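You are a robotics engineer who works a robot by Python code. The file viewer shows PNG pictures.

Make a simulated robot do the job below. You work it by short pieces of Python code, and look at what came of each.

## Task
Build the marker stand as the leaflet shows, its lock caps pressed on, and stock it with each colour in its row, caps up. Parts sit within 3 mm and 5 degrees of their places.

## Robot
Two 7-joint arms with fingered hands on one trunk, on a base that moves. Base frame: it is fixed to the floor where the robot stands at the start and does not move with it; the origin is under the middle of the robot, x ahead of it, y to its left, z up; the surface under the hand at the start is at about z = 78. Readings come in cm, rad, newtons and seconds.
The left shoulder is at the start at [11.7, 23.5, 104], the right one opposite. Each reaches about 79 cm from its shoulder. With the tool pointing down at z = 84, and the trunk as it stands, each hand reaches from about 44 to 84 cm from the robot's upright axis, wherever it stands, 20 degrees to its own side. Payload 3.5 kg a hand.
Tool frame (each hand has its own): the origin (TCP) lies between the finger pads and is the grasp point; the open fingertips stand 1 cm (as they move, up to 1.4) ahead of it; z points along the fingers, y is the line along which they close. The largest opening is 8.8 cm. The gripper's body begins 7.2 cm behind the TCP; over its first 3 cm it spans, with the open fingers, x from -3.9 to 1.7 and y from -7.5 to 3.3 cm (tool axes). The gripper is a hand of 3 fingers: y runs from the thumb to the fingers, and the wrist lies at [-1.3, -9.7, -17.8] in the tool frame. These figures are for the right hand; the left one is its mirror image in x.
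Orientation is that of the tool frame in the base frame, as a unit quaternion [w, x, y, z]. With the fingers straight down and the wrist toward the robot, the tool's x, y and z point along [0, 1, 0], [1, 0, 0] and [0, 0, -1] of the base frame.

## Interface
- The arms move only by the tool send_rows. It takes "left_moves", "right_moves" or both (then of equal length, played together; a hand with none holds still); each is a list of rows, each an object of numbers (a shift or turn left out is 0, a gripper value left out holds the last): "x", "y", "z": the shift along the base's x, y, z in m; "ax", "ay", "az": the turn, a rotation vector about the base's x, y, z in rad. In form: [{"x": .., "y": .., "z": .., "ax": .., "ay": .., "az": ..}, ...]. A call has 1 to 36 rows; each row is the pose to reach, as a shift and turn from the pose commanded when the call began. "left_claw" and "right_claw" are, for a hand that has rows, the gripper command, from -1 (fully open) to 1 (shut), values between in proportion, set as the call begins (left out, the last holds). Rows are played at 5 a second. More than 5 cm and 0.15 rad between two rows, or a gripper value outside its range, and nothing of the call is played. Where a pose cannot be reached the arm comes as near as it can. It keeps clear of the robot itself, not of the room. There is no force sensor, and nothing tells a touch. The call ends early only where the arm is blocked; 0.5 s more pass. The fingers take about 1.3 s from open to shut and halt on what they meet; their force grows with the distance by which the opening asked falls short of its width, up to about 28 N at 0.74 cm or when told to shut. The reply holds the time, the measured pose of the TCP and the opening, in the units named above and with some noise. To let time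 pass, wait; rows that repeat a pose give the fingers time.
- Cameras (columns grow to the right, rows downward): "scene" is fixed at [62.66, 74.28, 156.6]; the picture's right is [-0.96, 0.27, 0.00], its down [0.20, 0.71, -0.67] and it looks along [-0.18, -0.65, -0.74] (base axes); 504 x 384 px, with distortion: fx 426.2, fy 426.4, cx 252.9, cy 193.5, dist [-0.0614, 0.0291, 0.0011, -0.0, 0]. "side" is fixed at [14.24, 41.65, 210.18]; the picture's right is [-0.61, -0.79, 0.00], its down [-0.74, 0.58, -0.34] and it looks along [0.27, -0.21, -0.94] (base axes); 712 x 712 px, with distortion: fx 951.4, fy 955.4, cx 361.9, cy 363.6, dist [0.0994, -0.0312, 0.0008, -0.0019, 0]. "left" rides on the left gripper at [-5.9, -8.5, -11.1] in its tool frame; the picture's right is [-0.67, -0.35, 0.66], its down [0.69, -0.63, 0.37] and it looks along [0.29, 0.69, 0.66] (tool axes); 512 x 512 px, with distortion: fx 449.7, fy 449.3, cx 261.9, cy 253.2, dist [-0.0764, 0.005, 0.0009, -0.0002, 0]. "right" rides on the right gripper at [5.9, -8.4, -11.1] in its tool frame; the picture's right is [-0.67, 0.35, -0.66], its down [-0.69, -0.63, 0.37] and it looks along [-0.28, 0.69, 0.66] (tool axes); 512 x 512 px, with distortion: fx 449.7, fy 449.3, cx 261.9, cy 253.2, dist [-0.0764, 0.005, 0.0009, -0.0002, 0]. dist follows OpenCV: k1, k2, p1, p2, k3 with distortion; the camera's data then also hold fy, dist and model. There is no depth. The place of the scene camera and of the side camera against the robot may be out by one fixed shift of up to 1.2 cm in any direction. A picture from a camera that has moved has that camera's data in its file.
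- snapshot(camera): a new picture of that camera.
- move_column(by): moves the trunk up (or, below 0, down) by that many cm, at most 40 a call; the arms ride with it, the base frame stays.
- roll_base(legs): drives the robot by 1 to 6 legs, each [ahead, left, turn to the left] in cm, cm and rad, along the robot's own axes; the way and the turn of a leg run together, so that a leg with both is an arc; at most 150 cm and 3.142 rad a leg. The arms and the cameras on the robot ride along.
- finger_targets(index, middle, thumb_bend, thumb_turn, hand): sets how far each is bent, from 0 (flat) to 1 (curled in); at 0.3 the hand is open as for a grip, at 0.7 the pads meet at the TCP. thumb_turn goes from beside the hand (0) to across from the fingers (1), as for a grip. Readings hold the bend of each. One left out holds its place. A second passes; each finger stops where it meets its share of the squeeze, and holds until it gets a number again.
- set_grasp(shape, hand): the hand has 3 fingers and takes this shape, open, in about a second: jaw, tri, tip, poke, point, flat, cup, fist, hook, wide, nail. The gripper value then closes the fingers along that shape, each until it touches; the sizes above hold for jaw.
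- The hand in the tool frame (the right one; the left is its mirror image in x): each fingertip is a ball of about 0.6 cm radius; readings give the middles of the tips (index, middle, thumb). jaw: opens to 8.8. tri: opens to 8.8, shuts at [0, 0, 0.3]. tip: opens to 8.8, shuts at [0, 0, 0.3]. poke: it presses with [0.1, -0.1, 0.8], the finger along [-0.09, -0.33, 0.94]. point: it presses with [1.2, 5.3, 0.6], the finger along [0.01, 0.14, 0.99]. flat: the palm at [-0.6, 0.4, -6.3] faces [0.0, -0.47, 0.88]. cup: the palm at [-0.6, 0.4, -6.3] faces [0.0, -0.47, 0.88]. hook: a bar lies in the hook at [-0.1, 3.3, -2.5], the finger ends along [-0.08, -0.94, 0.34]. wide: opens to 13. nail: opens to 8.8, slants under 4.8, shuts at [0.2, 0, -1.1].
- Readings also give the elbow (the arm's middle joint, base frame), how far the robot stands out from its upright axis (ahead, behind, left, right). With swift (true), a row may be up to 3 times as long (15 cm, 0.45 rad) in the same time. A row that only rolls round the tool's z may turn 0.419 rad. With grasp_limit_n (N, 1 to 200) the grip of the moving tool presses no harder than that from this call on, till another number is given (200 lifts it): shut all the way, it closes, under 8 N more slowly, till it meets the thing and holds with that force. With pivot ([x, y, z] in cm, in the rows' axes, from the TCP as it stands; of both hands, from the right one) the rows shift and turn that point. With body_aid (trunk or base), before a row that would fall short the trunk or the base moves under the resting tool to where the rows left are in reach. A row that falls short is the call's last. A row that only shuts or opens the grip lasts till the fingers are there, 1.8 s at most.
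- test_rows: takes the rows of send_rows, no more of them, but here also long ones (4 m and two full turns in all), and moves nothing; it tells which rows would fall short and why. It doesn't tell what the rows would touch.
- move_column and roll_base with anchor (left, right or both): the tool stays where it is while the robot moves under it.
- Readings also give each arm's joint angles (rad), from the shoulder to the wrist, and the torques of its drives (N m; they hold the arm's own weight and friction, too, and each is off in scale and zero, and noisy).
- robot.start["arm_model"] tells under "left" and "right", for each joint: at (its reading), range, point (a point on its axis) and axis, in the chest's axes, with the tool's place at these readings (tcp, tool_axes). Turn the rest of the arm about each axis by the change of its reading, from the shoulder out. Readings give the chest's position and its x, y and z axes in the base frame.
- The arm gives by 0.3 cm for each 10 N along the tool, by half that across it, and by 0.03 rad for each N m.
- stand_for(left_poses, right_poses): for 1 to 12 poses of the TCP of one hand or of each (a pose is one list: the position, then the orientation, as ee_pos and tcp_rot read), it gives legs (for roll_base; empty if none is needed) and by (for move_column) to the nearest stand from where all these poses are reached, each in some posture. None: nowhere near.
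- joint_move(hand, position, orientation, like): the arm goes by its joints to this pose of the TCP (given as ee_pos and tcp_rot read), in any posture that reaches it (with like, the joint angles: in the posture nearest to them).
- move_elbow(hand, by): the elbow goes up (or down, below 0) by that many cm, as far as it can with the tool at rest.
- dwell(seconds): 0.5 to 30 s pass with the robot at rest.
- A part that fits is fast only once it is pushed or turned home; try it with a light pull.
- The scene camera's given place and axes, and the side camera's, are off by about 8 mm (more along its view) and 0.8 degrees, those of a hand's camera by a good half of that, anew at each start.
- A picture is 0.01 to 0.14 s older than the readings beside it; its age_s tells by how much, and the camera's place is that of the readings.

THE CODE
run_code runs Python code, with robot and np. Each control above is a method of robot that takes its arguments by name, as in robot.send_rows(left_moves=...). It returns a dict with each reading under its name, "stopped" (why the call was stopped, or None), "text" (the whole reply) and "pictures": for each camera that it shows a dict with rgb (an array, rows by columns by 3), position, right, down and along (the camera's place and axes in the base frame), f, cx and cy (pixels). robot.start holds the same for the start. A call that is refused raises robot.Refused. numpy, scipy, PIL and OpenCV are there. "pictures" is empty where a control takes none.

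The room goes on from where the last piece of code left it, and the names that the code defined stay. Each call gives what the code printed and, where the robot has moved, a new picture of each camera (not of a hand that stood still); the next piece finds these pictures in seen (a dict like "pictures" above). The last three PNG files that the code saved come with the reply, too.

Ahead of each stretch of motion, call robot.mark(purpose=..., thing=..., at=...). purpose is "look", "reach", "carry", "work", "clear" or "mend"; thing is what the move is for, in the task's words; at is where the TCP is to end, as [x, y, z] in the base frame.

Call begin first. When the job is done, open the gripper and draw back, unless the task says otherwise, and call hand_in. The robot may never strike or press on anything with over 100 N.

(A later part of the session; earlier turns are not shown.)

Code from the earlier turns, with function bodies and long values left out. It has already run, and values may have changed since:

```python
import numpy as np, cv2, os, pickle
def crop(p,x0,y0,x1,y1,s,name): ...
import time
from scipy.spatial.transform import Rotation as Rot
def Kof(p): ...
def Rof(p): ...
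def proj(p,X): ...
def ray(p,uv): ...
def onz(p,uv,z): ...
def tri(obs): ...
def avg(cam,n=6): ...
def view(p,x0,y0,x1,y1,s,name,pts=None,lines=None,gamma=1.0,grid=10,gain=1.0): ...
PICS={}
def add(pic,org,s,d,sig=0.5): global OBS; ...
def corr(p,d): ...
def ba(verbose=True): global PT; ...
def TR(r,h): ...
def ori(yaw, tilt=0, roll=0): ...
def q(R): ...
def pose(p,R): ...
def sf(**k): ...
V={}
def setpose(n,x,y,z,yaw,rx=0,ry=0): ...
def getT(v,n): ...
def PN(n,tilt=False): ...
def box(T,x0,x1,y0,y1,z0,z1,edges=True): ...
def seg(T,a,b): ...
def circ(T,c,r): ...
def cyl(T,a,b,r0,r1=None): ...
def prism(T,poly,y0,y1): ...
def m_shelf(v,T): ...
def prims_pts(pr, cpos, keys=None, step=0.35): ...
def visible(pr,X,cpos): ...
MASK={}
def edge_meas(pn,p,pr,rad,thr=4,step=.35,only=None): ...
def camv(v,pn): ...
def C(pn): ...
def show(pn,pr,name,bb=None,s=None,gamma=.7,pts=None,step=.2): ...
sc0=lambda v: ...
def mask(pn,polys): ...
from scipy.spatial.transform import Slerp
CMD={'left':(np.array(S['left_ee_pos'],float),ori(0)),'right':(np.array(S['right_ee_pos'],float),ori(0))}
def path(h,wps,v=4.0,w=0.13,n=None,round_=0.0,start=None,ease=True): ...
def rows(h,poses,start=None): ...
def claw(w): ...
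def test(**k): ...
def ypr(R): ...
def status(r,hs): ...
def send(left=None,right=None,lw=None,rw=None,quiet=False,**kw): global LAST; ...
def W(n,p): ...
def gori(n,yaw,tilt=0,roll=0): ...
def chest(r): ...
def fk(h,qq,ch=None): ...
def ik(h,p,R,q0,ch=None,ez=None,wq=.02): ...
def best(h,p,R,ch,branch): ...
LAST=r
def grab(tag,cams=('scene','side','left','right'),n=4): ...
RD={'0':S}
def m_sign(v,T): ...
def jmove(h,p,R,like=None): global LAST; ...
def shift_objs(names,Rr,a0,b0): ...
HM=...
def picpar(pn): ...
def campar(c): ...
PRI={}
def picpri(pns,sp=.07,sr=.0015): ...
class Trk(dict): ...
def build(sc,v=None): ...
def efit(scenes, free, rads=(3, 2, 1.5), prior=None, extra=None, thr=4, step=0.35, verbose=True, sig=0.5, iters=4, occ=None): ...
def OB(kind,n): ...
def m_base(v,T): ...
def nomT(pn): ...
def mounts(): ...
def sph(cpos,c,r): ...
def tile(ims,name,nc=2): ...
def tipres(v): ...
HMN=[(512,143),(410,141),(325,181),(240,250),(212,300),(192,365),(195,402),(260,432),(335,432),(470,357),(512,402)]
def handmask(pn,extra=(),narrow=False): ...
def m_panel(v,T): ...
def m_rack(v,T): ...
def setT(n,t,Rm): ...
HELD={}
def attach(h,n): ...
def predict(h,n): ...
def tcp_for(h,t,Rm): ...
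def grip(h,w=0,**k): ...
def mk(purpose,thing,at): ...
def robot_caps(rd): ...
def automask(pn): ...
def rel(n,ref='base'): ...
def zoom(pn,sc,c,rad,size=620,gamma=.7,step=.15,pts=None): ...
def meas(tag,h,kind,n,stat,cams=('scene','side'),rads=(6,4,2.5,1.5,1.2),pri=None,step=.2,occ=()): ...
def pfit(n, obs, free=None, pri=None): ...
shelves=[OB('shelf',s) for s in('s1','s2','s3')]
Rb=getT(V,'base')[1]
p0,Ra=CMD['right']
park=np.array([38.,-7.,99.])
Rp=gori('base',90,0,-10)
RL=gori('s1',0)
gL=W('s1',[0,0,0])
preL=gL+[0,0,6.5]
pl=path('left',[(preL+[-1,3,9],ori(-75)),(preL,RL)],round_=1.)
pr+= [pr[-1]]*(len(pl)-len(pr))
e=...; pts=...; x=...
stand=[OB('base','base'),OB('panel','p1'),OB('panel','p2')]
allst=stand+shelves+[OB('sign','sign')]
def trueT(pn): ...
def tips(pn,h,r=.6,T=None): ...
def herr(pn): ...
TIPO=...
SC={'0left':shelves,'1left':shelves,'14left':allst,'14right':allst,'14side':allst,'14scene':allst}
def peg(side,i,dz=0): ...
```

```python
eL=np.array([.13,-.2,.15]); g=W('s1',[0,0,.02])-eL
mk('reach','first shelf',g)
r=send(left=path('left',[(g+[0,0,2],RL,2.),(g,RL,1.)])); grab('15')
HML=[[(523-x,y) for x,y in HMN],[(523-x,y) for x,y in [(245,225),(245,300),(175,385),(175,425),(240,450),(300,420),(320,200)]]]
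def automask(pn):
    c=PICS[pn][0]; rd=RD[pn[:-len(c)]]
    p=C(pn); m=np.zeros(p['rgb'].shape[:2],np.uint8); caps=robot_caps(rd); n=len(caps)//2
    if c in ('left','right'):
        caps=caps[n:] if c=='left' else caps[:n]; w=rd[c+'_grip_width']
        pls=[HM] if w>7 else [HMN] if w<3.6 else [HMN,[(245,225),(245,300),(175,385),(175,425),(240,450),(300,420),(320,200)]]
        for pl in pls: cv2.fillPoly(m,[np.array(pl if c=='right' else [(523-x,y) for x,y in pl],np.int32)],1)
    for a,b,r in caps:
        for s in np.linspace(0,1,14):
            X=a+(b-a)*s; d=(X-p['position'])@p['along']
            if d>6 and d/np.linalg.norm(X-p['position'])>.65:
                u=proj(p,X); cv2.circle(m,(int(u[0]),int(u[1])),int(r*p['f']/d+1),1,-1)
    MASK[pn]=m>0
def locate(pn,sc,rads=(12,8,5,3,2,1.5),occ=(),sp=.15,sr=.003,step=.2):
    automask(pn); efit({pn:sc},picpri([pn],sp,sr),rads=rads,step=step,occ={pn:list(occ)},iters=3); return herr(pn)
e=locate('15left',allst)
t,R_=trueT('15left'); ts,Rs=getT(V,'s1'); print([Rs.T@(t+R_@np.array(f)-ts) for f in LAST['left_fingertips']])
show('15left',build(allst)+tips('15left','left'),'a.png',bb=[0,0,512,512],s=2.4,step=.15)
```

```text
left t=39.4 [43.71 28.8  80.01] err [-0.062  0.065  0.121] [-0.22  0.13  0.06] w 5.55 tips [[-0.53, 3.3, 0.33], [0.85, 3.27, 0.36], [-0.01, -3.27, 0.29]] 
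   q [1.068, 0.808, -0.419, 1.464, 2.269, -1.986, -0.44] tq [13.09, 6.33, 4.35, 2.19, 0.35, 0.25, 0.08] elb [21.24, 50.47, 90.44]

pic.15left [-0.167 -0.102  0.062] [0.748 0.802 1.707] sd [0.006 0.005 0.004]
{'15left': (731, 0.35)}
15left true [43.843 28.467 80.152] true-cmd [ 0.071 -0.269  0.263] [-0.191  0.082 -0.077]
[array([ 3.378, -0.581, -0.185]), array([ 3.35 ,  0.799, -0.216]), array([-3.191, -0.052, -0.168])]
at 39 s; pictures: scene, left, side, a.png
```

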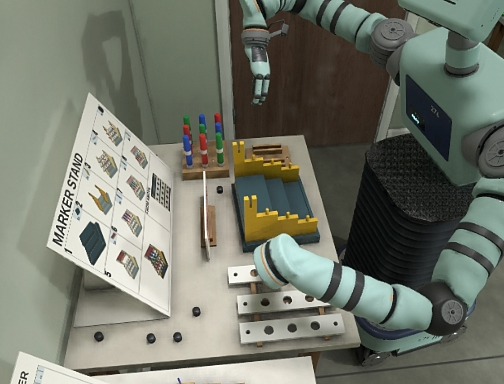

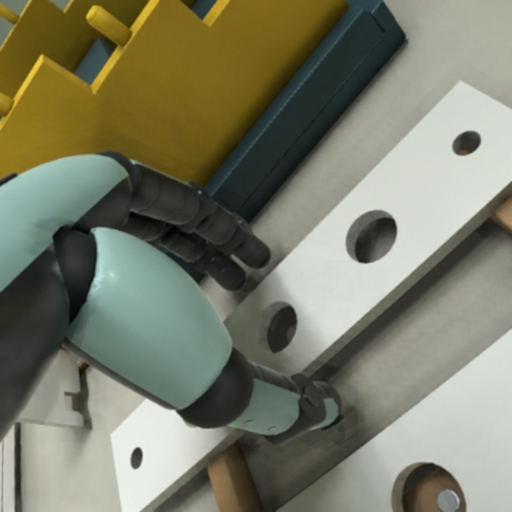

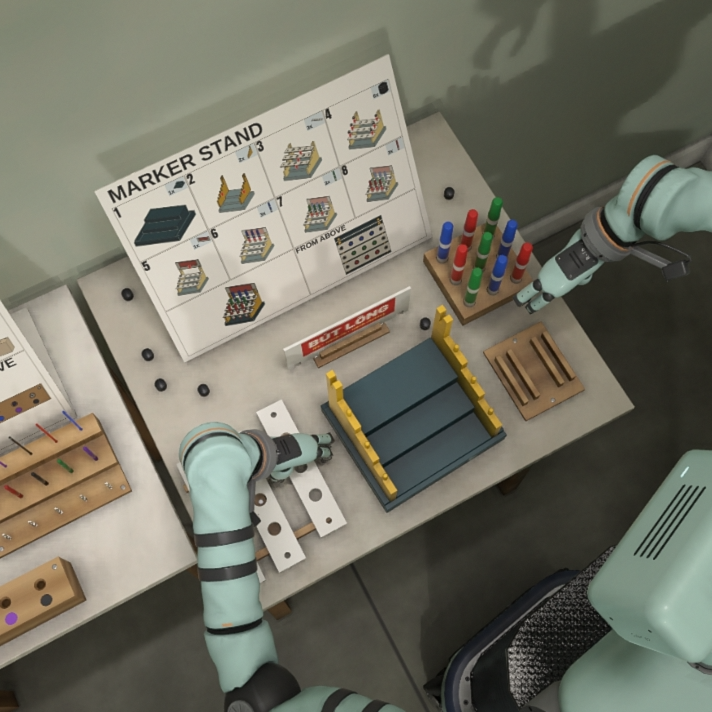

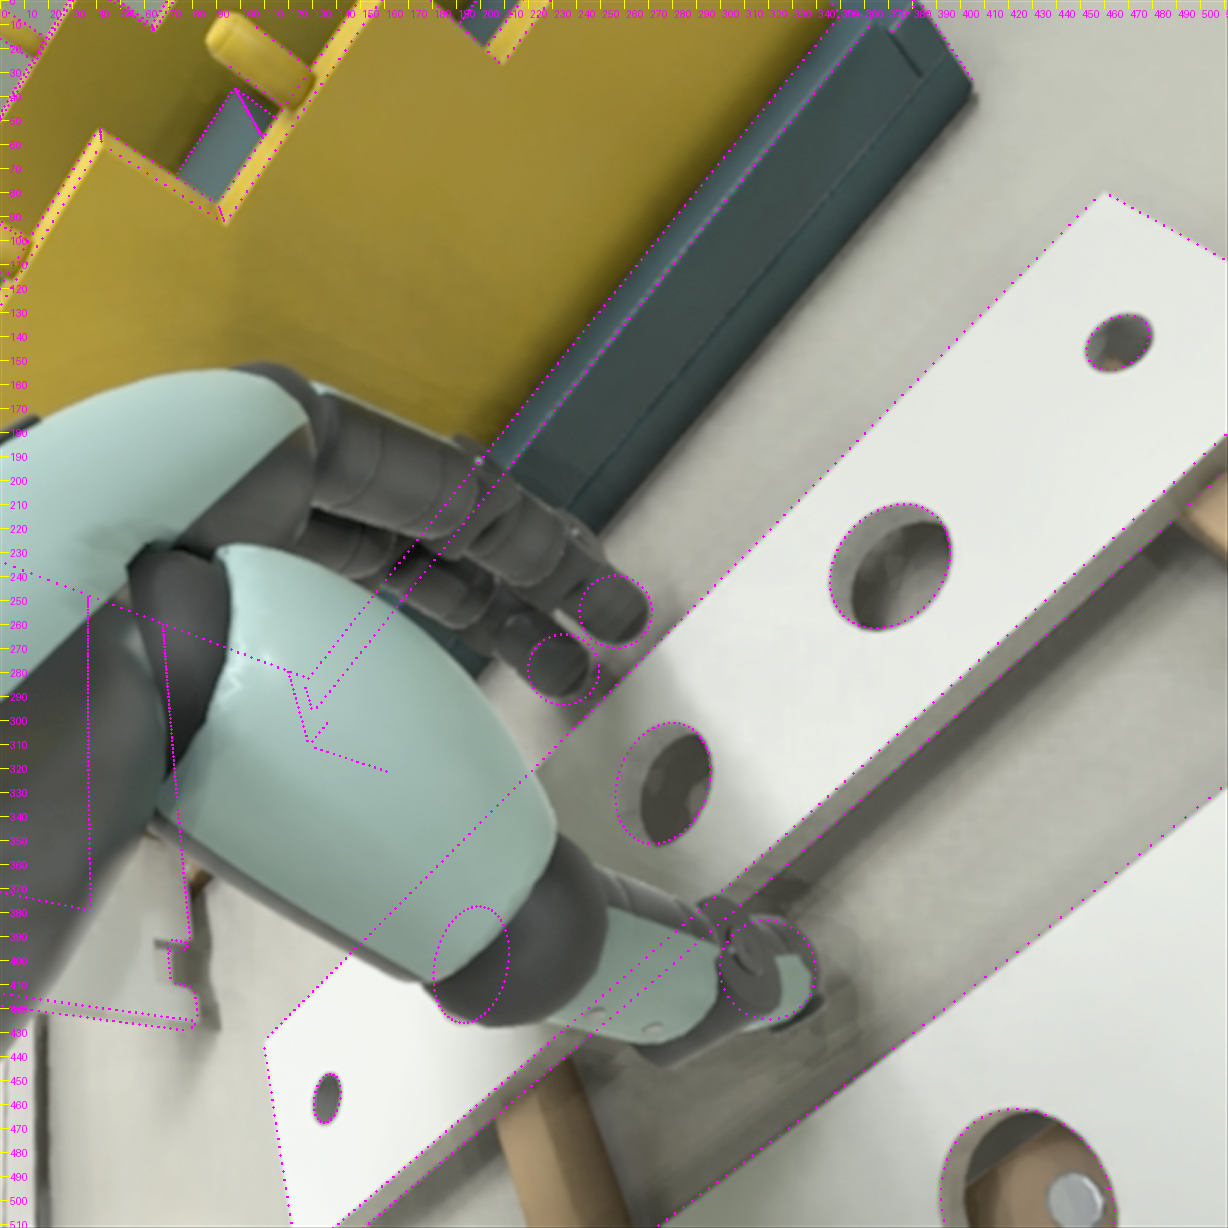

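```python
def shelfT(i,dz):
    a,b=peg(1,i),peg(-1,i); a2,b2=peg(1,i,1.5),peg(-1,i,1.5); d=a2-b2; c=(a2+b2)/2; c[2]=(a[2]+b[2])/2+V['S_t']+dz
    return c,Rot.from_euler('z',np.arctan2(-d[0],d[1])).as_matrix()
def carry_shelf(n,i,zc):
    g,R=CMD['left']; hov,Rh=tcp_for('left',*shelfT(i,2.1)); sl=Slerp([0,1],Rot.concatenate([R,Rh]))
    up=g.copy(); up[2]=zc; top=hov.copy(); top[2]=zc
    m=g+[0,0,(zc-g[2])*.72]; m[:2]+=(top-up)[:2]*.06
    return path('left',[(g+[0,0,1.6],R,.9),(m,sl(.12),3),(up+(top-up)*.3,sl(.35),3.5),(top+(up-top)*.08,sl(.95),3.5),(hov,Rh,1.6)],round_=.6)
setT('s1_0',*getT(V,'s1'))
r=send(left=[(CMD['left'][0]-[0,0,.13],RL)],quiet=True)
r=grip('left',0,grasp_limit_n=8); attach('left','s1')
ps=carry_shelf('s1',0,93.8); print(len(ps))
if r['left_grip_width']>3 and 'every row' in test(left=ps)['text']:
    mk('carry','first shelf onto the front pegs',tcp_for('left',*shelfT(0,0))[0])
    r=send(left=ps); grab('16')
```

```text
left t=41.2 [43.79 28.66 79.85] err [ 0.018 -0.075  0.091] [-0.22  0.13  0.06] w 3.55 tips [[-0.55, 2.29, 0.32], [0.81, 2.37, 0.29], [-0.03, -2.62, 0.32]] 
   q [1.066, 0.805, -0.419, 1.464, 2.264, -1.983, -0.442] tq [12.63, 5.57, 4.1, 1.93, 0.33, 0.32, 0.02] elb [21.17, 49.96, 90.31]
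21
every row is in reach
left fingertips at the last pose, as now bent (base frame): [[35.6, 11.9, 87.4], [35.7, 13.3, 87.4], [30.8, 12.9, 87.4]]
left t=45.9 [33.39 12.59 87.63] err [-0.069 -0.087  0.14 ] [-0.14  0.33 -0.01] w 3.44 tips [[-0.49, 2.11, 0.38], [0.81, 2.37, 0.29], [-0.03, -2.62, 0.32]] 
   q [1.724, 0.792, -1.201, 2.269, 1.682, -2.091, 2.398] tq [11.97, 2.57, 4.99, -0.97, -0.46, -0.17, -0.01] elb [28.47, 43.4, 105.03]
at 46 s; pictures: scene, left, side
```

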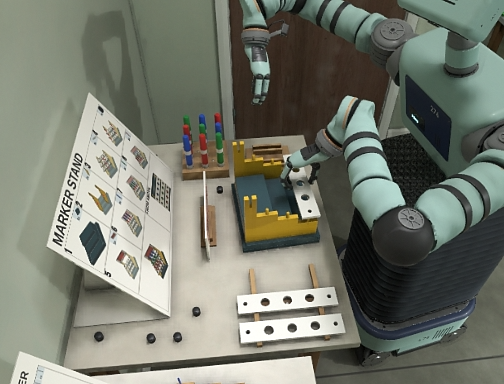

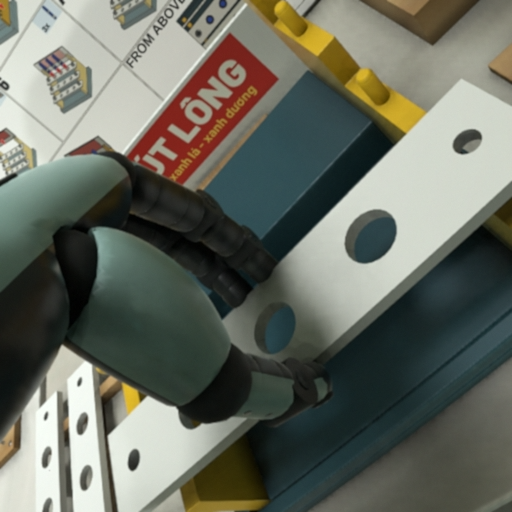

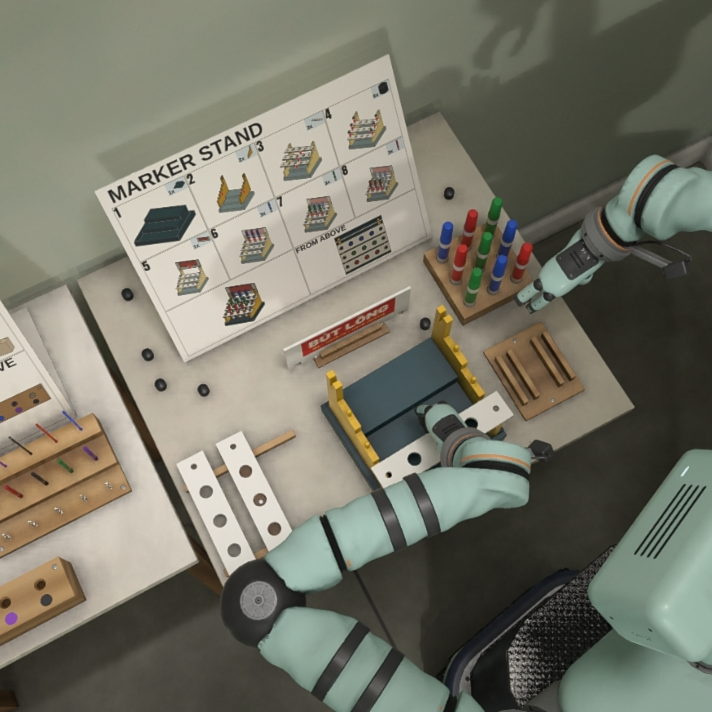

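```python
def meas(tag,h,kind,n,stat,cams=('scene','side','left','right'),rads=(10,6,3,2,1.5,1.2),pri=None,step=.2,occ=(),pred=True,free=None):
    pns=[tag+c for c in cams if tag+c in PICS]; ob=OB(kind,n); pp=[]; occ=list(occ); free=free or PN(n,True)
    if pred: predict(h,n)
    for pn in pns:
        automask(pn)
        if PICS[pn][0] in('left','right'):
            pp+=picpri([pn],.15,.003); efit({pn:stat},picpar(pn),rads=(12,8,5,3,2,1.5),step=step,occ={pn:[ob]+occ},verbose=False,iters=3)
    if pred and tag+h in PICS:
        t,Rt=trueT(tag+h); a,b=HELDT.get(h,HELD[h]); setT(n,t+Rt@a,Rt@b.as_matrix())
    pr=dict(PRI); pr.update(pri or {})
    efit({pn:[ob] for pn in pns},free,rads=rads[:3],step=step,prior=pr,occ={pn:stat+occ for pn in pns},verbose=False,iters=3)
    efit({pn:stat+[ob] for pn in pns},free+pp,rads=rads[3:],step=step,prior=pr,occ={pn:occ for pn in pns},iters=3); print('rel',rel(n))
    if tag+h in PICS: herr(tag+h); attachT(h,n,tag+h)
    setT(n+'_'+tag,*getT(V,n)); return stat+[ob]
HELDT={}
def attachT(h,n,pn):
    t,Rt=trueT(pn); to,Ro=getT(V,n); HELDT[h]=(Rt.T@(to-t),Rot.from_matrix(Rt.T@Ro))
def holes(n,i):
    for s in (1,-1): print('hole-peg',s,Rb.T@(W(n,[0,s*V['S_a'],-V['S_t']])-peg(s,i,1.5)))
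setT('s1',*getT(V,'s1_0')); attachT('left','s1','15left'); HELDT['left']=(HELDT['left'][0]+[0,0,-.13],HELDT['left'][1])
static=stand+[OB('shelf','s2'),OB('shelf','s3'),OB('sign','sign')]
sc=meas('16','left','shelf','s1',static); holes('s1',0)
show('16left',build(sc),'a.png',bb=[0,0,512,512],s=2.4,step=.15); show('16right',build(sc),'b.png',bb=[0,0,400,400],s=3,step=.15)
```

```text
s1.x 33.236±0.003; s1.y 12.594±0.003; s1.z 87.794±0.004; s1.yaw -6.275±0.018; s1.rx -0.044±0.023; s1.ry 1.008±0.076
pic.16left [-0.107  0.071  0.016] [ 2.784  0.    -1.131] sd [0.006 0.005 0.004]
pic.16right [0.166 0.151 0.049] [0.523 1.554 1.076] sd [0.01  0.011 0.009]
{'16scene': (2638, 0.15), '16side': (2461, 0.1), '16left': (1472, 0.13), '16right': (1577, 0.17)}
rel (array([-6.11 , -0.296,  9.521]), array([-0.104,  1.008, -0.044]))
16left true [33.426 12.541 87.734] true-cmd [-0.033 -0.136  0.244] [-0.073  0.111 -0.088]
hole-peg 1 [-0.38  -0.244  0.636]
hole-peg -1 [-0.415 -0.295  0.652]
at 46 s; pictures: a.png, b.png
```

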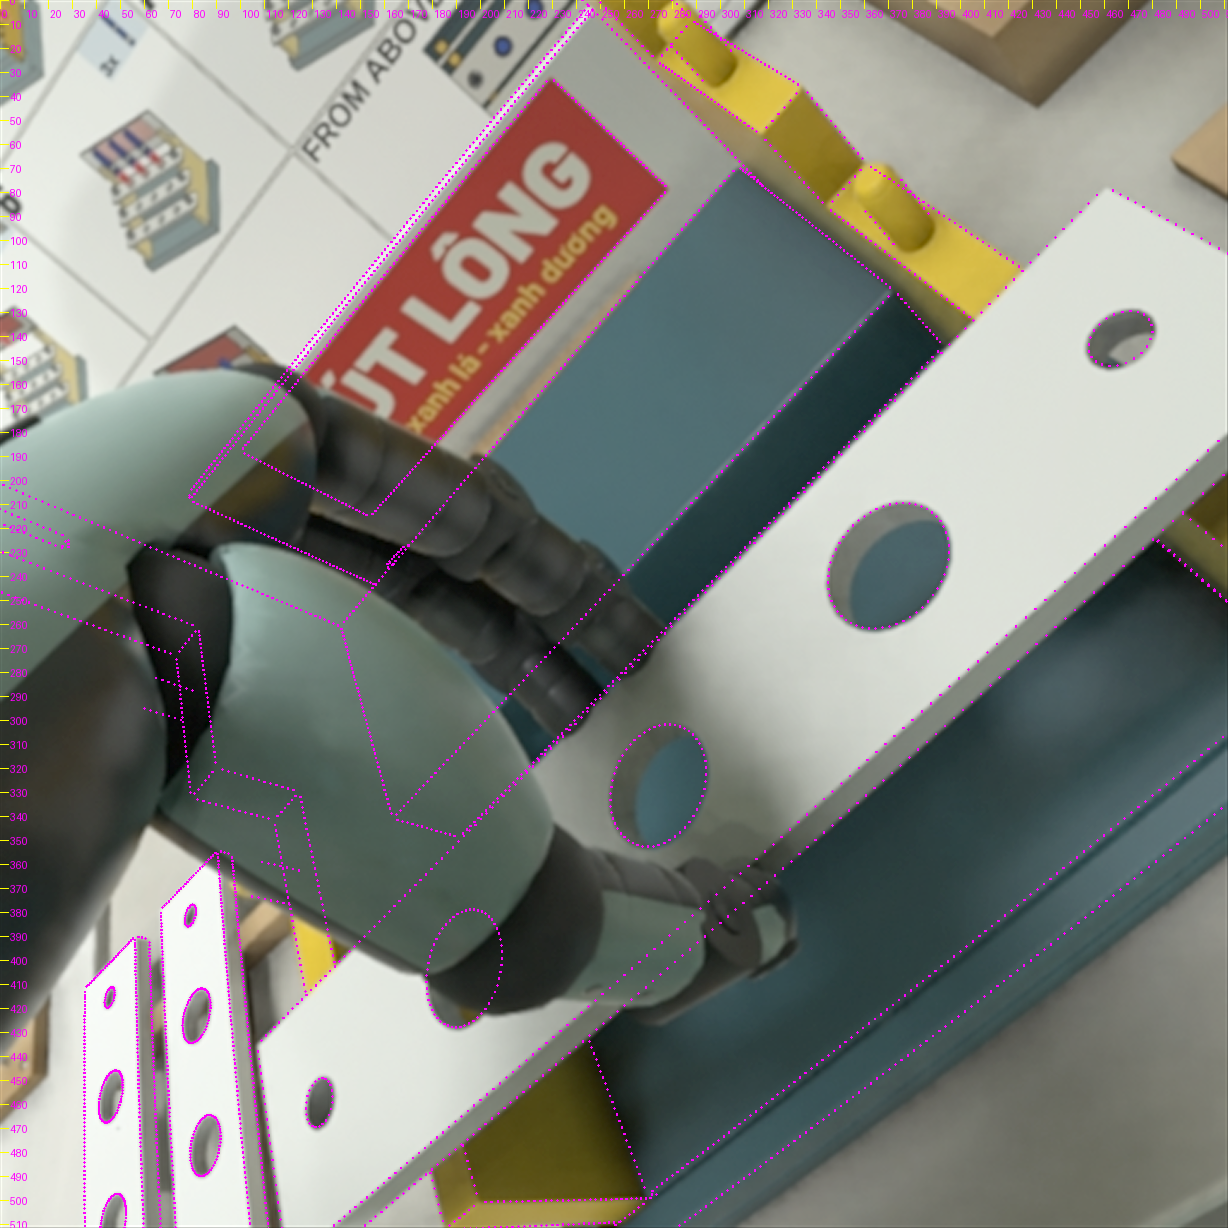

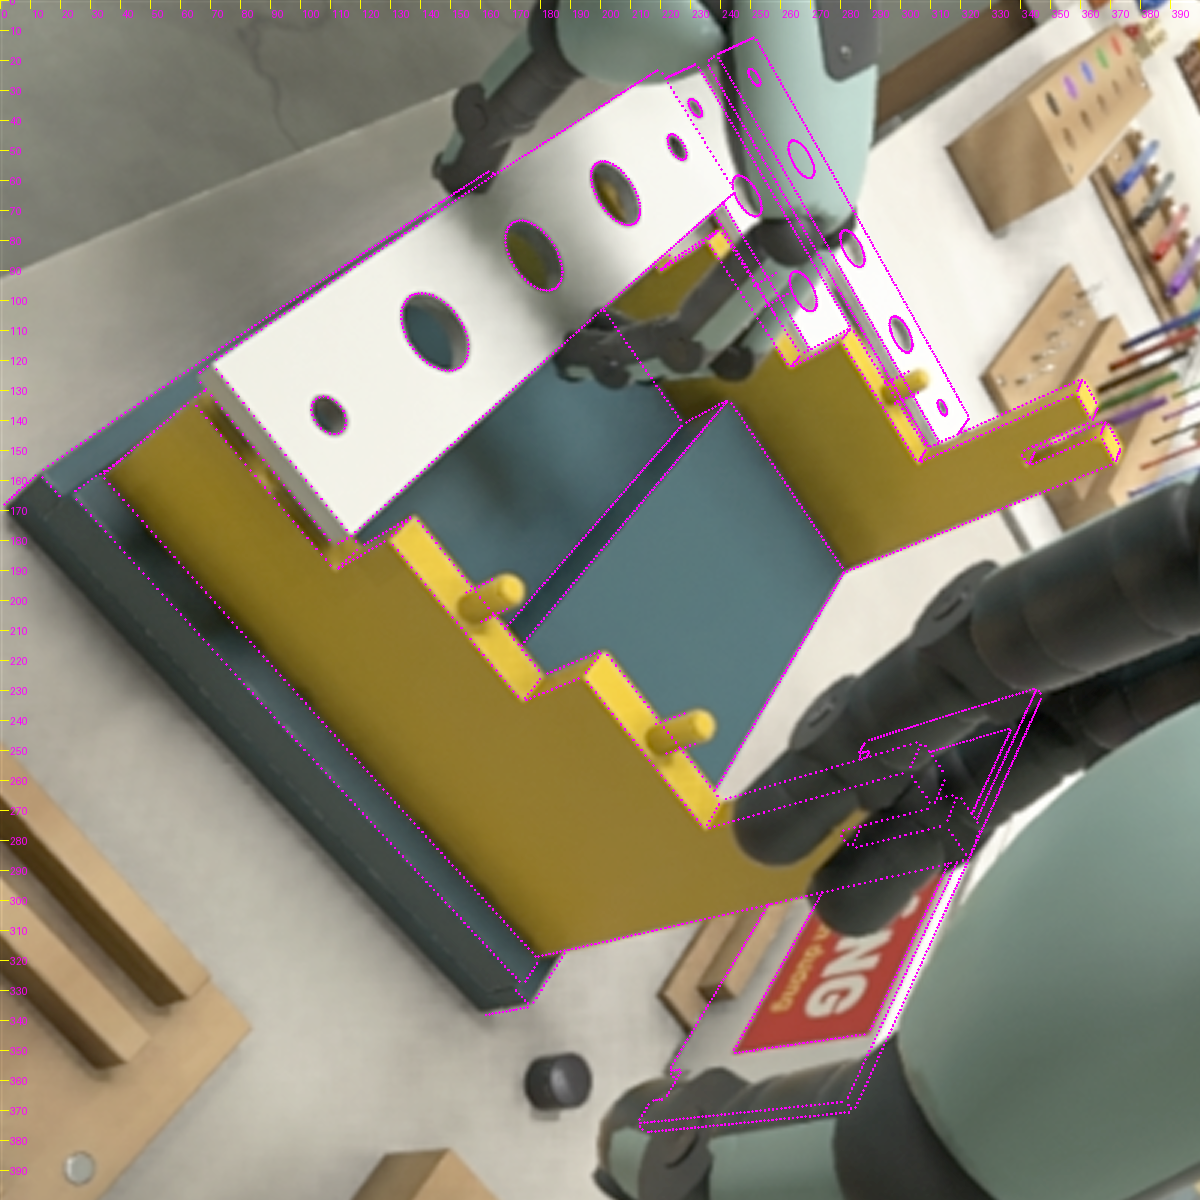

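```python
attach('left','s1')
b,Ra=tcp_for('left',*shelfT(0,1.75))
r=send(left=path('left',[(b,Ra)],n=2)); grab('17')
sc=meas('17','left','shelf','s1',static); holes('s1',0)
```

```text
left t=46.8 [33.81 12.87 87.29] err [-0.068 -0.033  0.191] [-0.22  0.29  0.2 ] w 3.44 tips [[-0.49, 2.11, 0.38], [0.81, 2.37, 0.29], [-0.03, -2.62, 0.32]] 
   q [1.709, 0.796, -1.206, 2.271, 1.646, -2.091, 2.4] tq [11.95, 2.91, 4.97, -0.55, -0.4, -0.22, 0.06] elb [28.18, 43.18, 104.32]
s1.x 33.714±0.003; s1.y 12.783±0.003; s1.z 87.418±0.004; s1.yaw -5.831±0.018; s1.rx -0.219±0.024; s1.ry -0.030±0.079
pic.17left [ 0.032 -0.06   0.059] [ 1.206 -2.098 -0.087] sd [0.007 0.006 0.005]
pic.17right [0.182 0.135 0.077] [0.36  1.258 0.979] sd [0.01  0.011 0.01 ]
{'17scene': (2607, 0.14), '17side': (2498, 0.1), '17left': (1418, 0.14), '17right': (1581, 0.17)}
rel (array([-5.655, -0.057,  9.145]), array([ 0.34 , -0.03 , -0.219]))
17left true [33.907 12.731 87.36 ] true-cmd [ 0.029 -0.173  0.261] [-0.255  0.107  0.238]
hole-peg 1 [ 0.021 -0.007  0.234]
hole-peg -1 [ 0.116 -0.057  0.302]
at 47 s; pictures: scene, left, side
```

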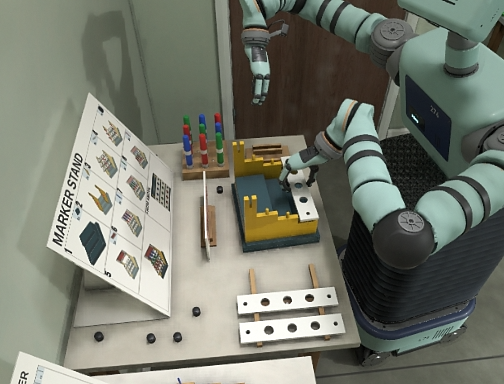

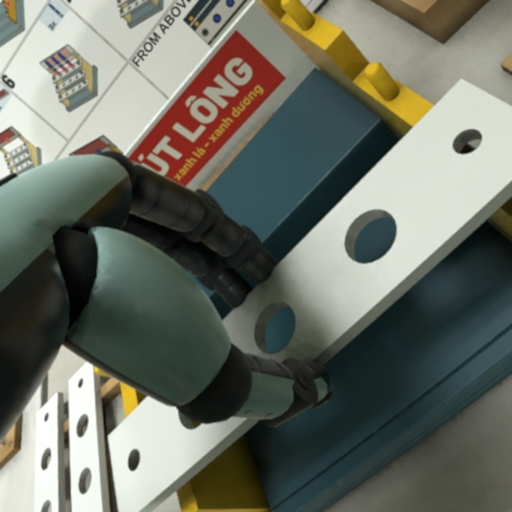

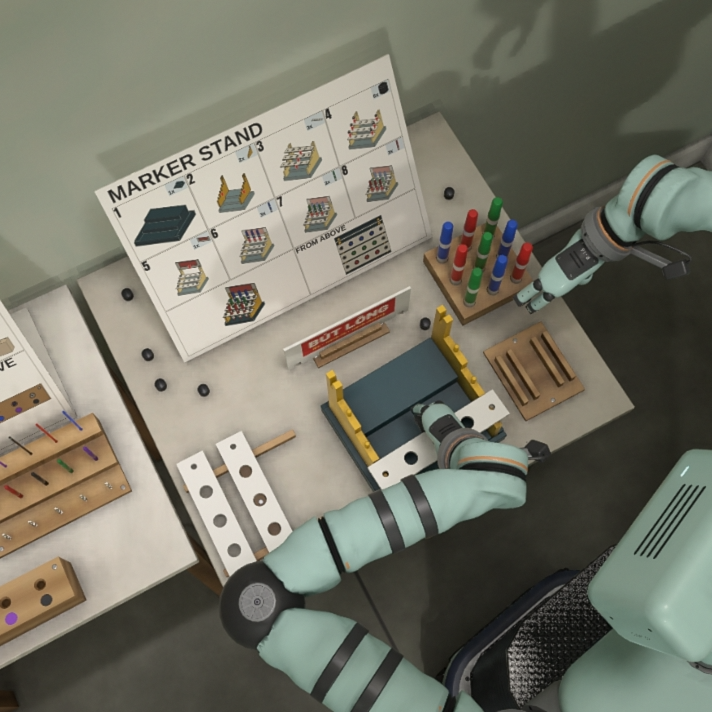

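```python
attach('left','s1')
a,Ra=tcp_for('left',*shelfT(0,1.65)); b,_=tcp_for('left',*shelfT(0,-.08))
r=send(left=[(a,Ra)]+path('left',[(b,Ra)],n=5,start=(a,Ra))); grab('18')
sc=meas('18','left','shelf','s1',static); holes('s1',0)
```

```text
left t=48.2 [33.68 12.95 85.54] err [-0.134  0.009  0.288] [0.05 0.26 0.13] w 3.44 tips [[-0.49, 2.11, 0.38], [0.81, 2.37, 0.29], [-0.03, -2.62, 0.32]] 
   q [1.667, 0.784, -1.23, 2.272, 1.585, -2.082, 2.389] tq [12.05, 2.38, 4.56, -0.68, -0.19, -0.13, 0.03] elb [28.49, 43.35, 103.1]
s1.x 33.612±0.003; s1.y 12.919±0.003; s1.z 85.685±0.004; s1.yaw -6.243±0.019; s1.rx -0.045±0.024; s1.ry 0.151±0.075
pic.18left [-0.112  0.006 -0.032] [ 1.748 -1.63  -1.263] sd [0.006 0.005 0.004]
pic.18right [0.161 0.187 0.094] [1.055 1.275 2.148] sd [0.01  0.011 0.01 ]
{'18scene': (2607, 0.15), '18side': (2558, 0.12), '18left': (1460, 0.15), '18right': (1613, 0.17)}
rel (array([-5.771,  0.068,  7.412]), array([-0.072,  0.151, -0.045]))
18left true [33.804 12.857 85.625] true-cmd [-0.01  -0.084  0.373] [0.073 0.01  0.078]
hole-peg 1 [-0.036  0.119 -1.473]
hole-peg -1 [-0.062  0.068 -1.457]
at 48 s; pictures: scene, left, side
```

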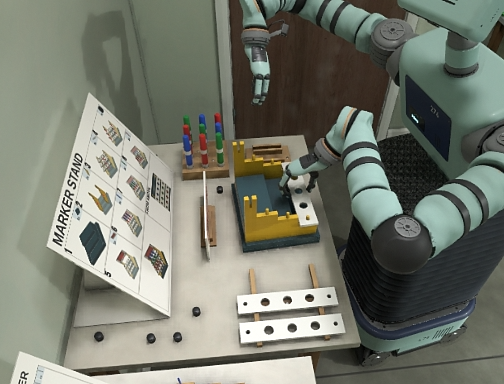

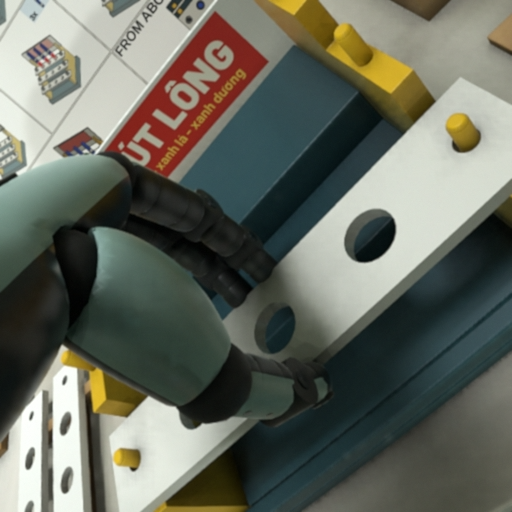

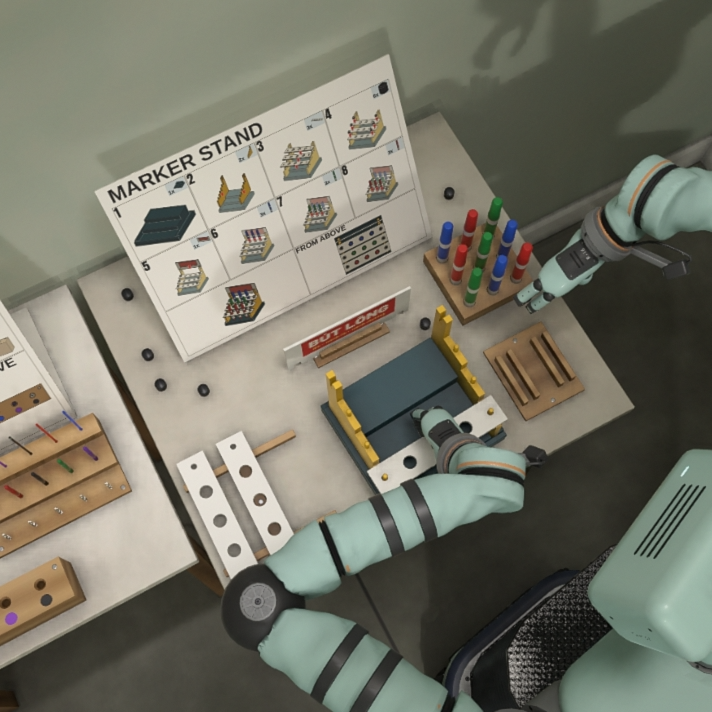

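```python
def back_to_shelf(n,zc,e,dx):
    p0,Ra=CMD['left']; RL=gori(n,0); g=W(n,[dx,0,0])-e; sl=Slerp([0,1],Rot.concatenate([Ra,RL]))
    a=p0.copy(); a[2]=zc; b=g.copy(); b[2]=zc
    return path('left',[(p0+[0,0,2.2],Ra,1.4),(a+(b-a)*.15,sl(.15),3.5),(a+(b-a)*.65,sl(.65),4),(g+[0,0,6],sl(.97),3.5),(g+[0,0,2.2],RL,2.2)],round_=.7),g
mk('clear','first shelf',CMD['left'][0]+[0,0,3])
r=send(left=[CMD['left']]*2,lw=5.0,quiet=True)
eL=np.array([.07,-.26,.26])
ps,g=back_to_shelf('s2',93.5,eL,.15); print(len(ps))
if 'every row' in test(left=ps)['text']:
    mk('reach','second shelf',g); r=send(left=ps); grab('19')
    allst=stand+[OB('shelf',s) for s in('s1','s2','s3')]+[OB('sign','sign')]
    def refit(tag,free,sc,cams=('scene','side','left','right'),rads=(2,1.5,1.2),occ=()):
        pns=[tag+c for c in cams]; pp=[]
        for pn in pns:
            automask(pn)
            if PICS[pn][0] in('left','right'): pp+=picpri([pn],.15,.003); efit({pn:sc},picpar(pn),rads=(12,8,5,3,2),step=.2,verbose=False,iters=3,occ={pn:list(occ)})
        efit({pn:sc for pn in pns},free+pp,rads=rads,step=.2,iters=3,occ={pn:list(occ) for pn in pns})
    refit('19',PN('p1',True)+PN('p2',True)+PN('s1',True)+PN('s2'),allst); print(rel('p1'),rel('p2'),rel('s1')); e=herr('19left')
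    t,R_=trueT('19left'); ts,Rs=getT(V,'s2'); print([Rs.T@(t+R_@np.array(f)-ts) for f in LAST['left_fingertips']],rel('s3','s2'))
```

```text
17
every row is in reach
left fingertips at the last pose, as now bent (base frame): [[42.5, 32.7, 81.8], [43.9, 32.5, 81.9], [44.1, 38.9, 81.9]]
left t=53.4 [43.46 35.75 82.27] err [-0.132 -0.028  0.313] [-0.11  0.01  0.15] w 5.05 tips [[-0.52, 3.08, 0.4], [0.94, 3.15, 0.28], [0.03, -3.26, 0.38]] 
   q [1.063, 0.993, -0.433, 1.428, 2.443, -2.014, -0.539] tq [11.99, 7.83, 4.63, 1.4, 0.26, 0.31, 0.07] elb [19.48, 54.14, 93.88]
p1.x 40.227±0.006; p1.y 20.602±0.012; p1.z 79.681±0.004; p1.yaw -6.254±0.060; p1.rx -0.034±0.075; p1.ry -0.032±0.039; p2.x 38.413±0.008; p2.y 3.820±0.014; p2.z 79.672±0.006; p2.yaw -6.378±0.066; p2.rx -0.127±0.091; p2.ry -0.003±0.051; s1.x 33.605±0.003; s1.y 12.914±0.005; s1.z 85.695±0.005; s1.yaw -6.216±0.020; s1.rx 0.023±0.032; s1.ry 0.215±0.210; s2.x 43.688±0.004; s2.y 35.653±0.003; s2.z 80.030±0.005; s2.yaw -100.052±0.019
pic.19left [-0.32  -0.085  0.173] [2.163 2.103 1.504] sd [0.008 0.008 0.006]
pic.19right [-0.076  0.021  0.055] [-0.29  -0.697  0.084] sd [0.012 0.011 0.01 ]
{'19scene': (2184, 0.15), '19side': (2647, 0.13), '19left': (979, 0.23), '19right': (2070, 0.13)}
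(array([-0.02 ,  8.418,  1.408]), array([-0.084, -0.032, -0.034])) (array([-0.02 , -8.463,  1.399]), array([-0.207, -0.003, -0.127])) (array([-5.778,  0.062,  7.422]), array([-0.046,  0.215,  0.023]))
19left true [43.551 35.44  82.225] true-cmd [-0.041 -0.338  0.268] [-0.149  0.246  0.003]
[array([ 3.316, -0.618,  1.807]), array([3.385, 0.843, 1.922]), array([-3.024, -0.071,  1.804])] (array([-5.976, -0.005, -0.016]), array([0.039, 0.   , 0.   ]))
at 53 s; pictures: scene, left, side
```

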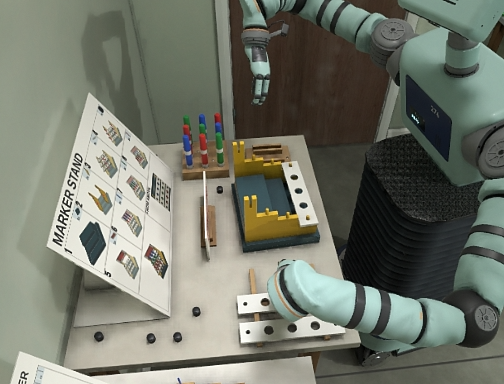

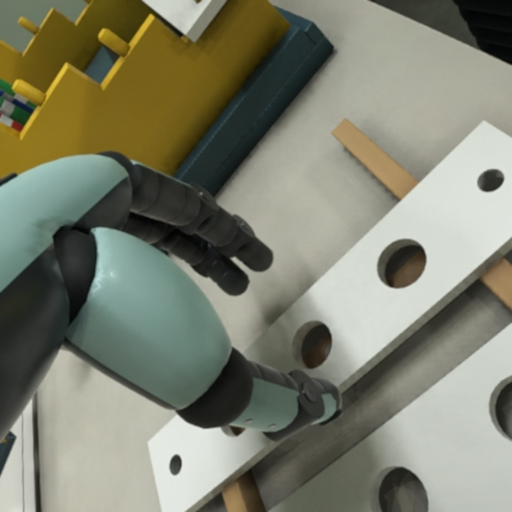

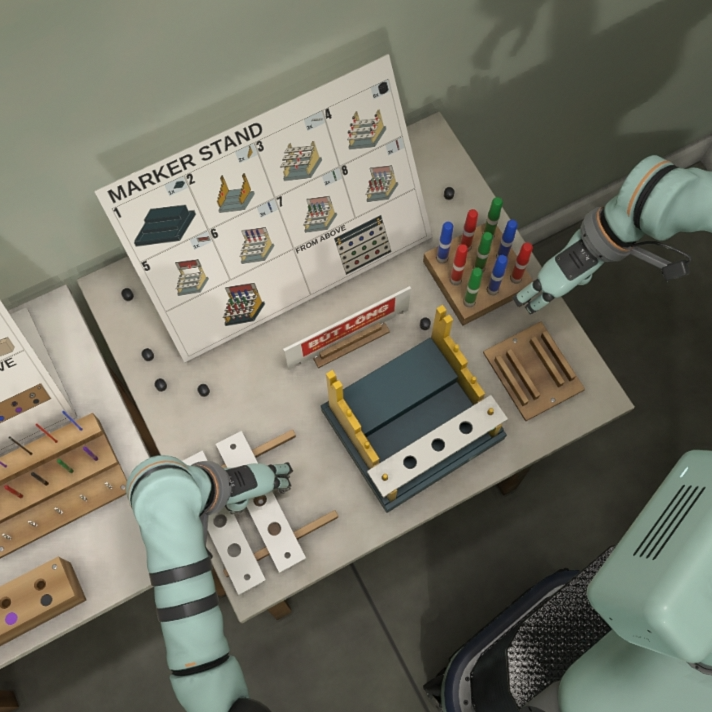

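```python
def pick_shelf(n,i,pn,zc,eplace,zt=-.32):
    t,R_=trueT(pn); ts,Rs=getT(V,n); zz=np.mean([(Rs.T@(t+R_@np.array(f)-ts))[2] for f in LAST['left_fingertips']]); d=np.array([0,0,zt-zz])
    setT(n+'_0',ts,Rs); send(left=path('left',[(CMD['left'][0]+d-[0,0,.04],None)],n=3),quiet=True)
    r=grip('left',0,grasp_limit_n=8)
    HELDT['left']=(R_.T@(ts-t-d),Rot.from_matrix(R_.T@Rs)); Rpl=gori('base',0)
    HELD['left']=(HELDT['left'][0]+Rpl.inv().apply(eplace),HELDT['left'][1])
    ps=carry_shelf(n,i,zc)
    if r['left_grip_width']>3 and 'every row' in test(left=ps)['text']:
        mk('carry',['first','second','third'][i]+' shelf onto its pegs',tcp_for('left',*shelfT(i,0))[0]); return send(left=ps)
r=pick_shelf('s2',1,'19left',94.5,[0,-.15,.25]); grab('20')
static=stand+[OB('shelf','s1'),OB('shelf','s3'),OB('sign','sign')]
sc=meas('20','left','shelf','s2',static); holes('s2',1)
show('20left',build(sc),'a.png',bb=[0,0,512,512],s=2.2,step=.15)
```

```text
left t=55.7 [43.5  35.66 80.01] err [-0.092 -0.118  0.257] [-0.   -0.    0.15] w 3.38 tips [[-0.5, 2.26, 0.38], [0.91, 2.27, 0.2], [0.0, -2.48, 0.28]] 
   q [1.028, 0.965, -0.428, 1.415, 2.393, -1.988, -0.581] tq [12.27, 7.3, 4.68, 1.61, 0.39, 0.27, 0.06] elb [19.17, 53.87, 92.4]
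every row is in reach
left fingertips at the last pose, as now bent (base frame): [[40.5, 11.6, 89.4], [40.6, 13.0, 89.4], [35.7, 12.6, 89.4]]
left t=60.2 [38.18 12.29 89.74] err [-0.134 -0.096  0.204] [-0.25  0.19 -0.04] w 3.4 tips [[-0.45, 2.21, 0.46], [0.91, 2.27, 0.2], [0.03, -2.56, 0.29]] 
   q [1.742, 0.806, -1.159, 2.105, 1.648, -1.979, 2.182] tq [12.77, 2.47, 5.4, -1.34, -0.34, -0.11, 0.04] elb [28.34, 43.56, 105.5]
s2.x 38.114±0.003; s2.y 12.473±0.003; s2.z 89.743±0.004; s2.yaw -6.258±0.020; s2.rx -1.098±0.024; s2.ry 1.190±0.075
pic.20left [-0.116 -0.217  0.171] [-7.481  2.001  5.367] sd [0.006 0.006 0.004]
pic.20right [0.113 0.095 0.042] [ 1.363 -0.073  2.013] sd [0.012 0.011 0.009]
{'20scene': (2158, 0.15), '20side': (1670, 0.12), '20left': (955, 0.28), '20right': (1501, 0.14)}
rel (array([-1.248,  0.108, 11.47 ]), array([-0.087,  1.19 , -1.098]))
20left true [38.308 12.284 89.74 ] true-cmd [-0.006 -0.102  0.204] [0.047 0.624 0.007]
hole-peg 1 [0.01  0.12  0.422]
hole-peg -1 [-0.014  0.087  0.753]
at 60 s; pictures: scene, left, side, a.png
```

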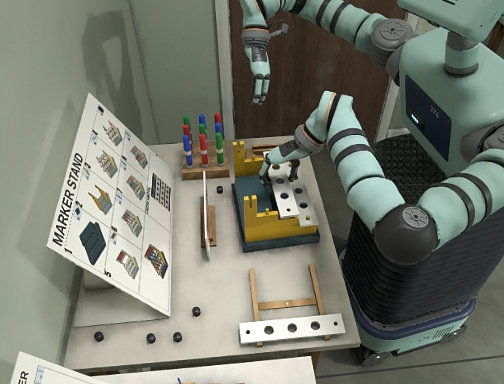

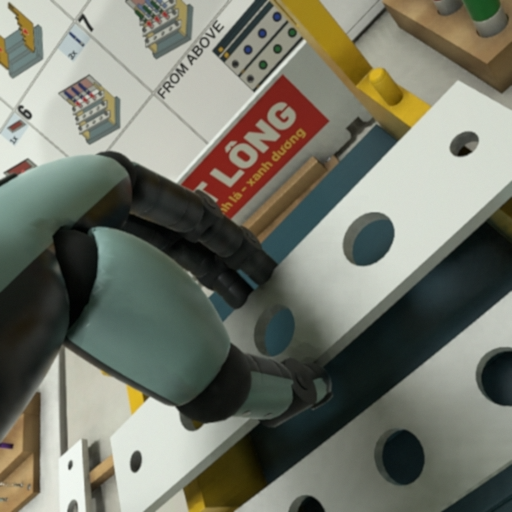

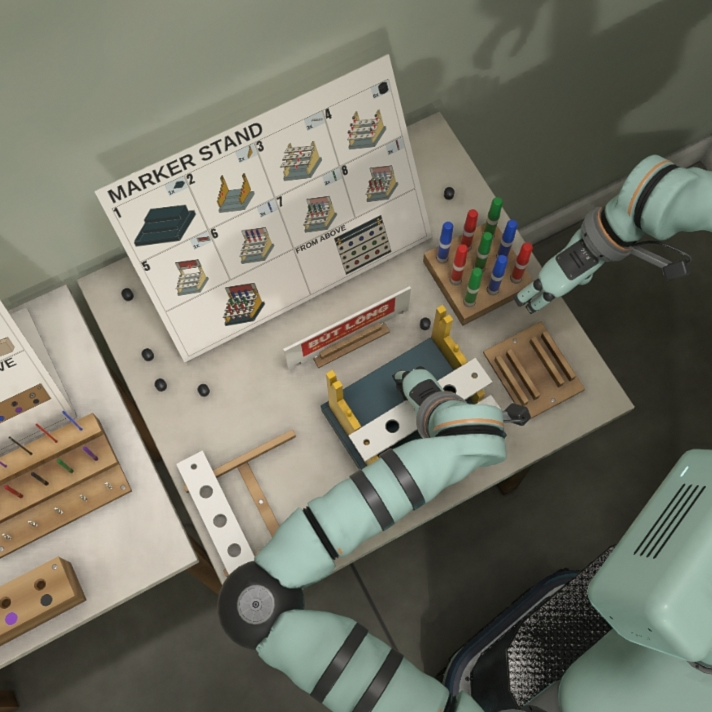

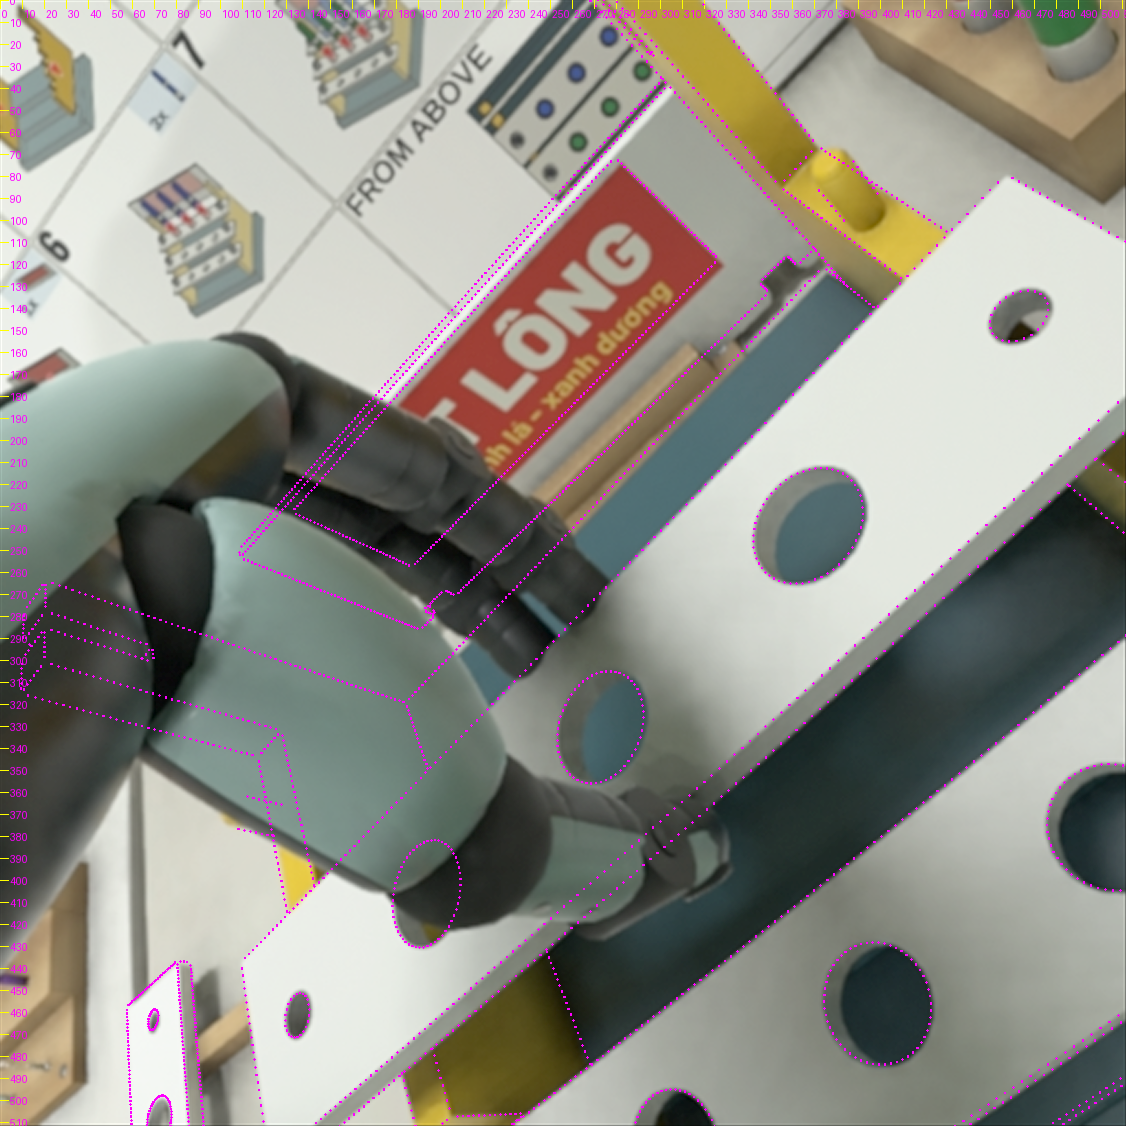

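```python
def score(pn,sc,occ=(),step=.3):
    pr=build(sc); p=C(pn); K,m,n,w=edge_meas(pn,p,pr+build(occ),1.5,4,step,len(pr))
    if len(K)==0: return 0
    ks={int(i):K[K[:,0]==i][:,1:] for i in np.unique(K[:,0])}; e=((proj(p,prims_pts(pr,np.array(p['position']),ks)[1])-m)*n).sum(1)
    return float((w*np.exp(-e*e/.5)).sum())
def loc(pn,sc,occ=(),step=.25):
    h=PICS[pn][0]; automask(pn); pp=picpri([pn],.15,.002); best=None; t,Rt=nomT(pn); Rc=Rof(PICS[pn][1])
    rd=RD[pn[:-len(h)]]; starts=[np.zeros(3),Rc@((TR(rd,h)[0]+CMDS[pn[:-len(h)]][h][0])/2+EH[h]-t)]
    for s0 in starts:
        for rads in ((14,9,5,3,2),(5,3,2)):
            V.update(zip(pp,np.r_[s0,0,0,0]))
            efit({pn:sc},pp[:3],rads=rads[:-1],step=step*1.5,occ={pn:list(occ)},verbose=False,iters=2)
            efit({pn:sc},pp,rads=(3,2,1.5),step=step*1.5,occ={pn:list(occ)},verbose=False,iters=2)
            s=score(pn,sc,occ)
            if best is None or s>best[0]: best=(s,[V[k] for k in pp])
    V.update(zip(pp,best[1])); picpri([pn],.15,.003); return pp
EH={'left':np.array([0,-.15,.12]),'right':np.array([.05,.1,0])}
CMDS={'20':dict(CMD)}
def grab(tag,cams=('scene','side','left','right'),n=3):
    for c in cams: PICS[tag+c]=(c,avg(c,n))
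    RD[tag]=LAST; CMDS[tag]=dict(CMD)
def meas(tag,h,kind,n,stat,cams=('scene','side','left','right'),rads=(10,6,3,2,1.5,1.2),pri=None,step=.2,occ=(),pred=True,free=None):
    pns=[tag+c for c in cams if tag+c in PICS]; ob=OB(kind,n); pp=[]; occ=list(occ); free=free or PN(n,True)
    if pred: predict(h,n)
    for pn in pns:
        automask(pn)
        if PICS[pn][0] in('left','right'): pp+=loc(pn,stat,[ob]+occ)
    if pred and tag+h in PICS:
        t,Rt=trueT(tag+h); a,b=HELDT.get(h,HELD[h]); setT(n,t+Rt@a,Rt@b.as_matrix())
    pr=dict(PRI); pr.update(pri or {})
    efit({pn:[ob] for pn in pns},free,rads=rads[:3],step=step,prior=pr,occ={pn:stat+occ for pn in pns},verbose=False,iters=3)
    efit({pn:stat+[ob] for pn in pns},free+pp,rads=rads[3:],step=step,prior=pr,occ={pn:occ for pn in pns},iters=3); print('rel',rel(n))
    if tag+h in PICS: herr(tag+h); attachT(h,n,tag+h)
    setT(n+'_'+tag,*getT(V,n)); return stat+[ob]
def refit(tag,free,sc,cams=('scene','side','left','right'),rads=(2,1.5,1.2),occ=(),prior=None):
    pns=[tag+c for c in cams if tag+c in PICS]; pp=[]
    for pn in pns:
        automask(pn)
        if PICS[pn][0] in('left','right'): pp+=loc(pn,sc,occ)
    efit({pn:sc for pn in pns},free+pp,rads=rads,step=.2,iters=3,occ={pn:list(occ) for pn in pns},prior={**PRI,**(prior or {})})
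t0=time.time(); sc=meas('20','left','shelf','s2',static); holes('s2',1); print(time.time()-t0)
show('20left',build(sc),'a.png',bb=[0,0,512,512],s=2.2,step=.15)
```

```text
s2.x 38.097±0.003; s2.y 12.471±0.003; s2.z 89.745±0.004; s2.yaw -6.146±0.019; s2.rx -1.156±0.023; s2.ry 0.185±0.072
pic.20left [-0.081 -0.034  0.089] [ 2.459 -2.866 -1.364] sd [0.006 0.005 0.004]
pic.20right [0.121 0.082 0.036] [ 1.085 -0.203  1.506] sd [0.012 0.011 0.009]
{'20scene': (2156, 0.15), '20side': (1670, 0.11), '20left': (1066, 0.13), '20right': (1478, 0.12)}
rel (array([-1.265,  0.104, 11.472]), array([ 0.024,  0.185, -1.156]))
20left true [38.263 12.307 89.783] true-cmd [-0.051 -0.079  0.247] [-0.317 -0.022 -0.009]
hole-peg 1 [-0.01   0.116  0.415]
hole-peg -1 [-0.006  0.083  0.764]
9.92214822769165
at 60 s; pictures: a.png
```

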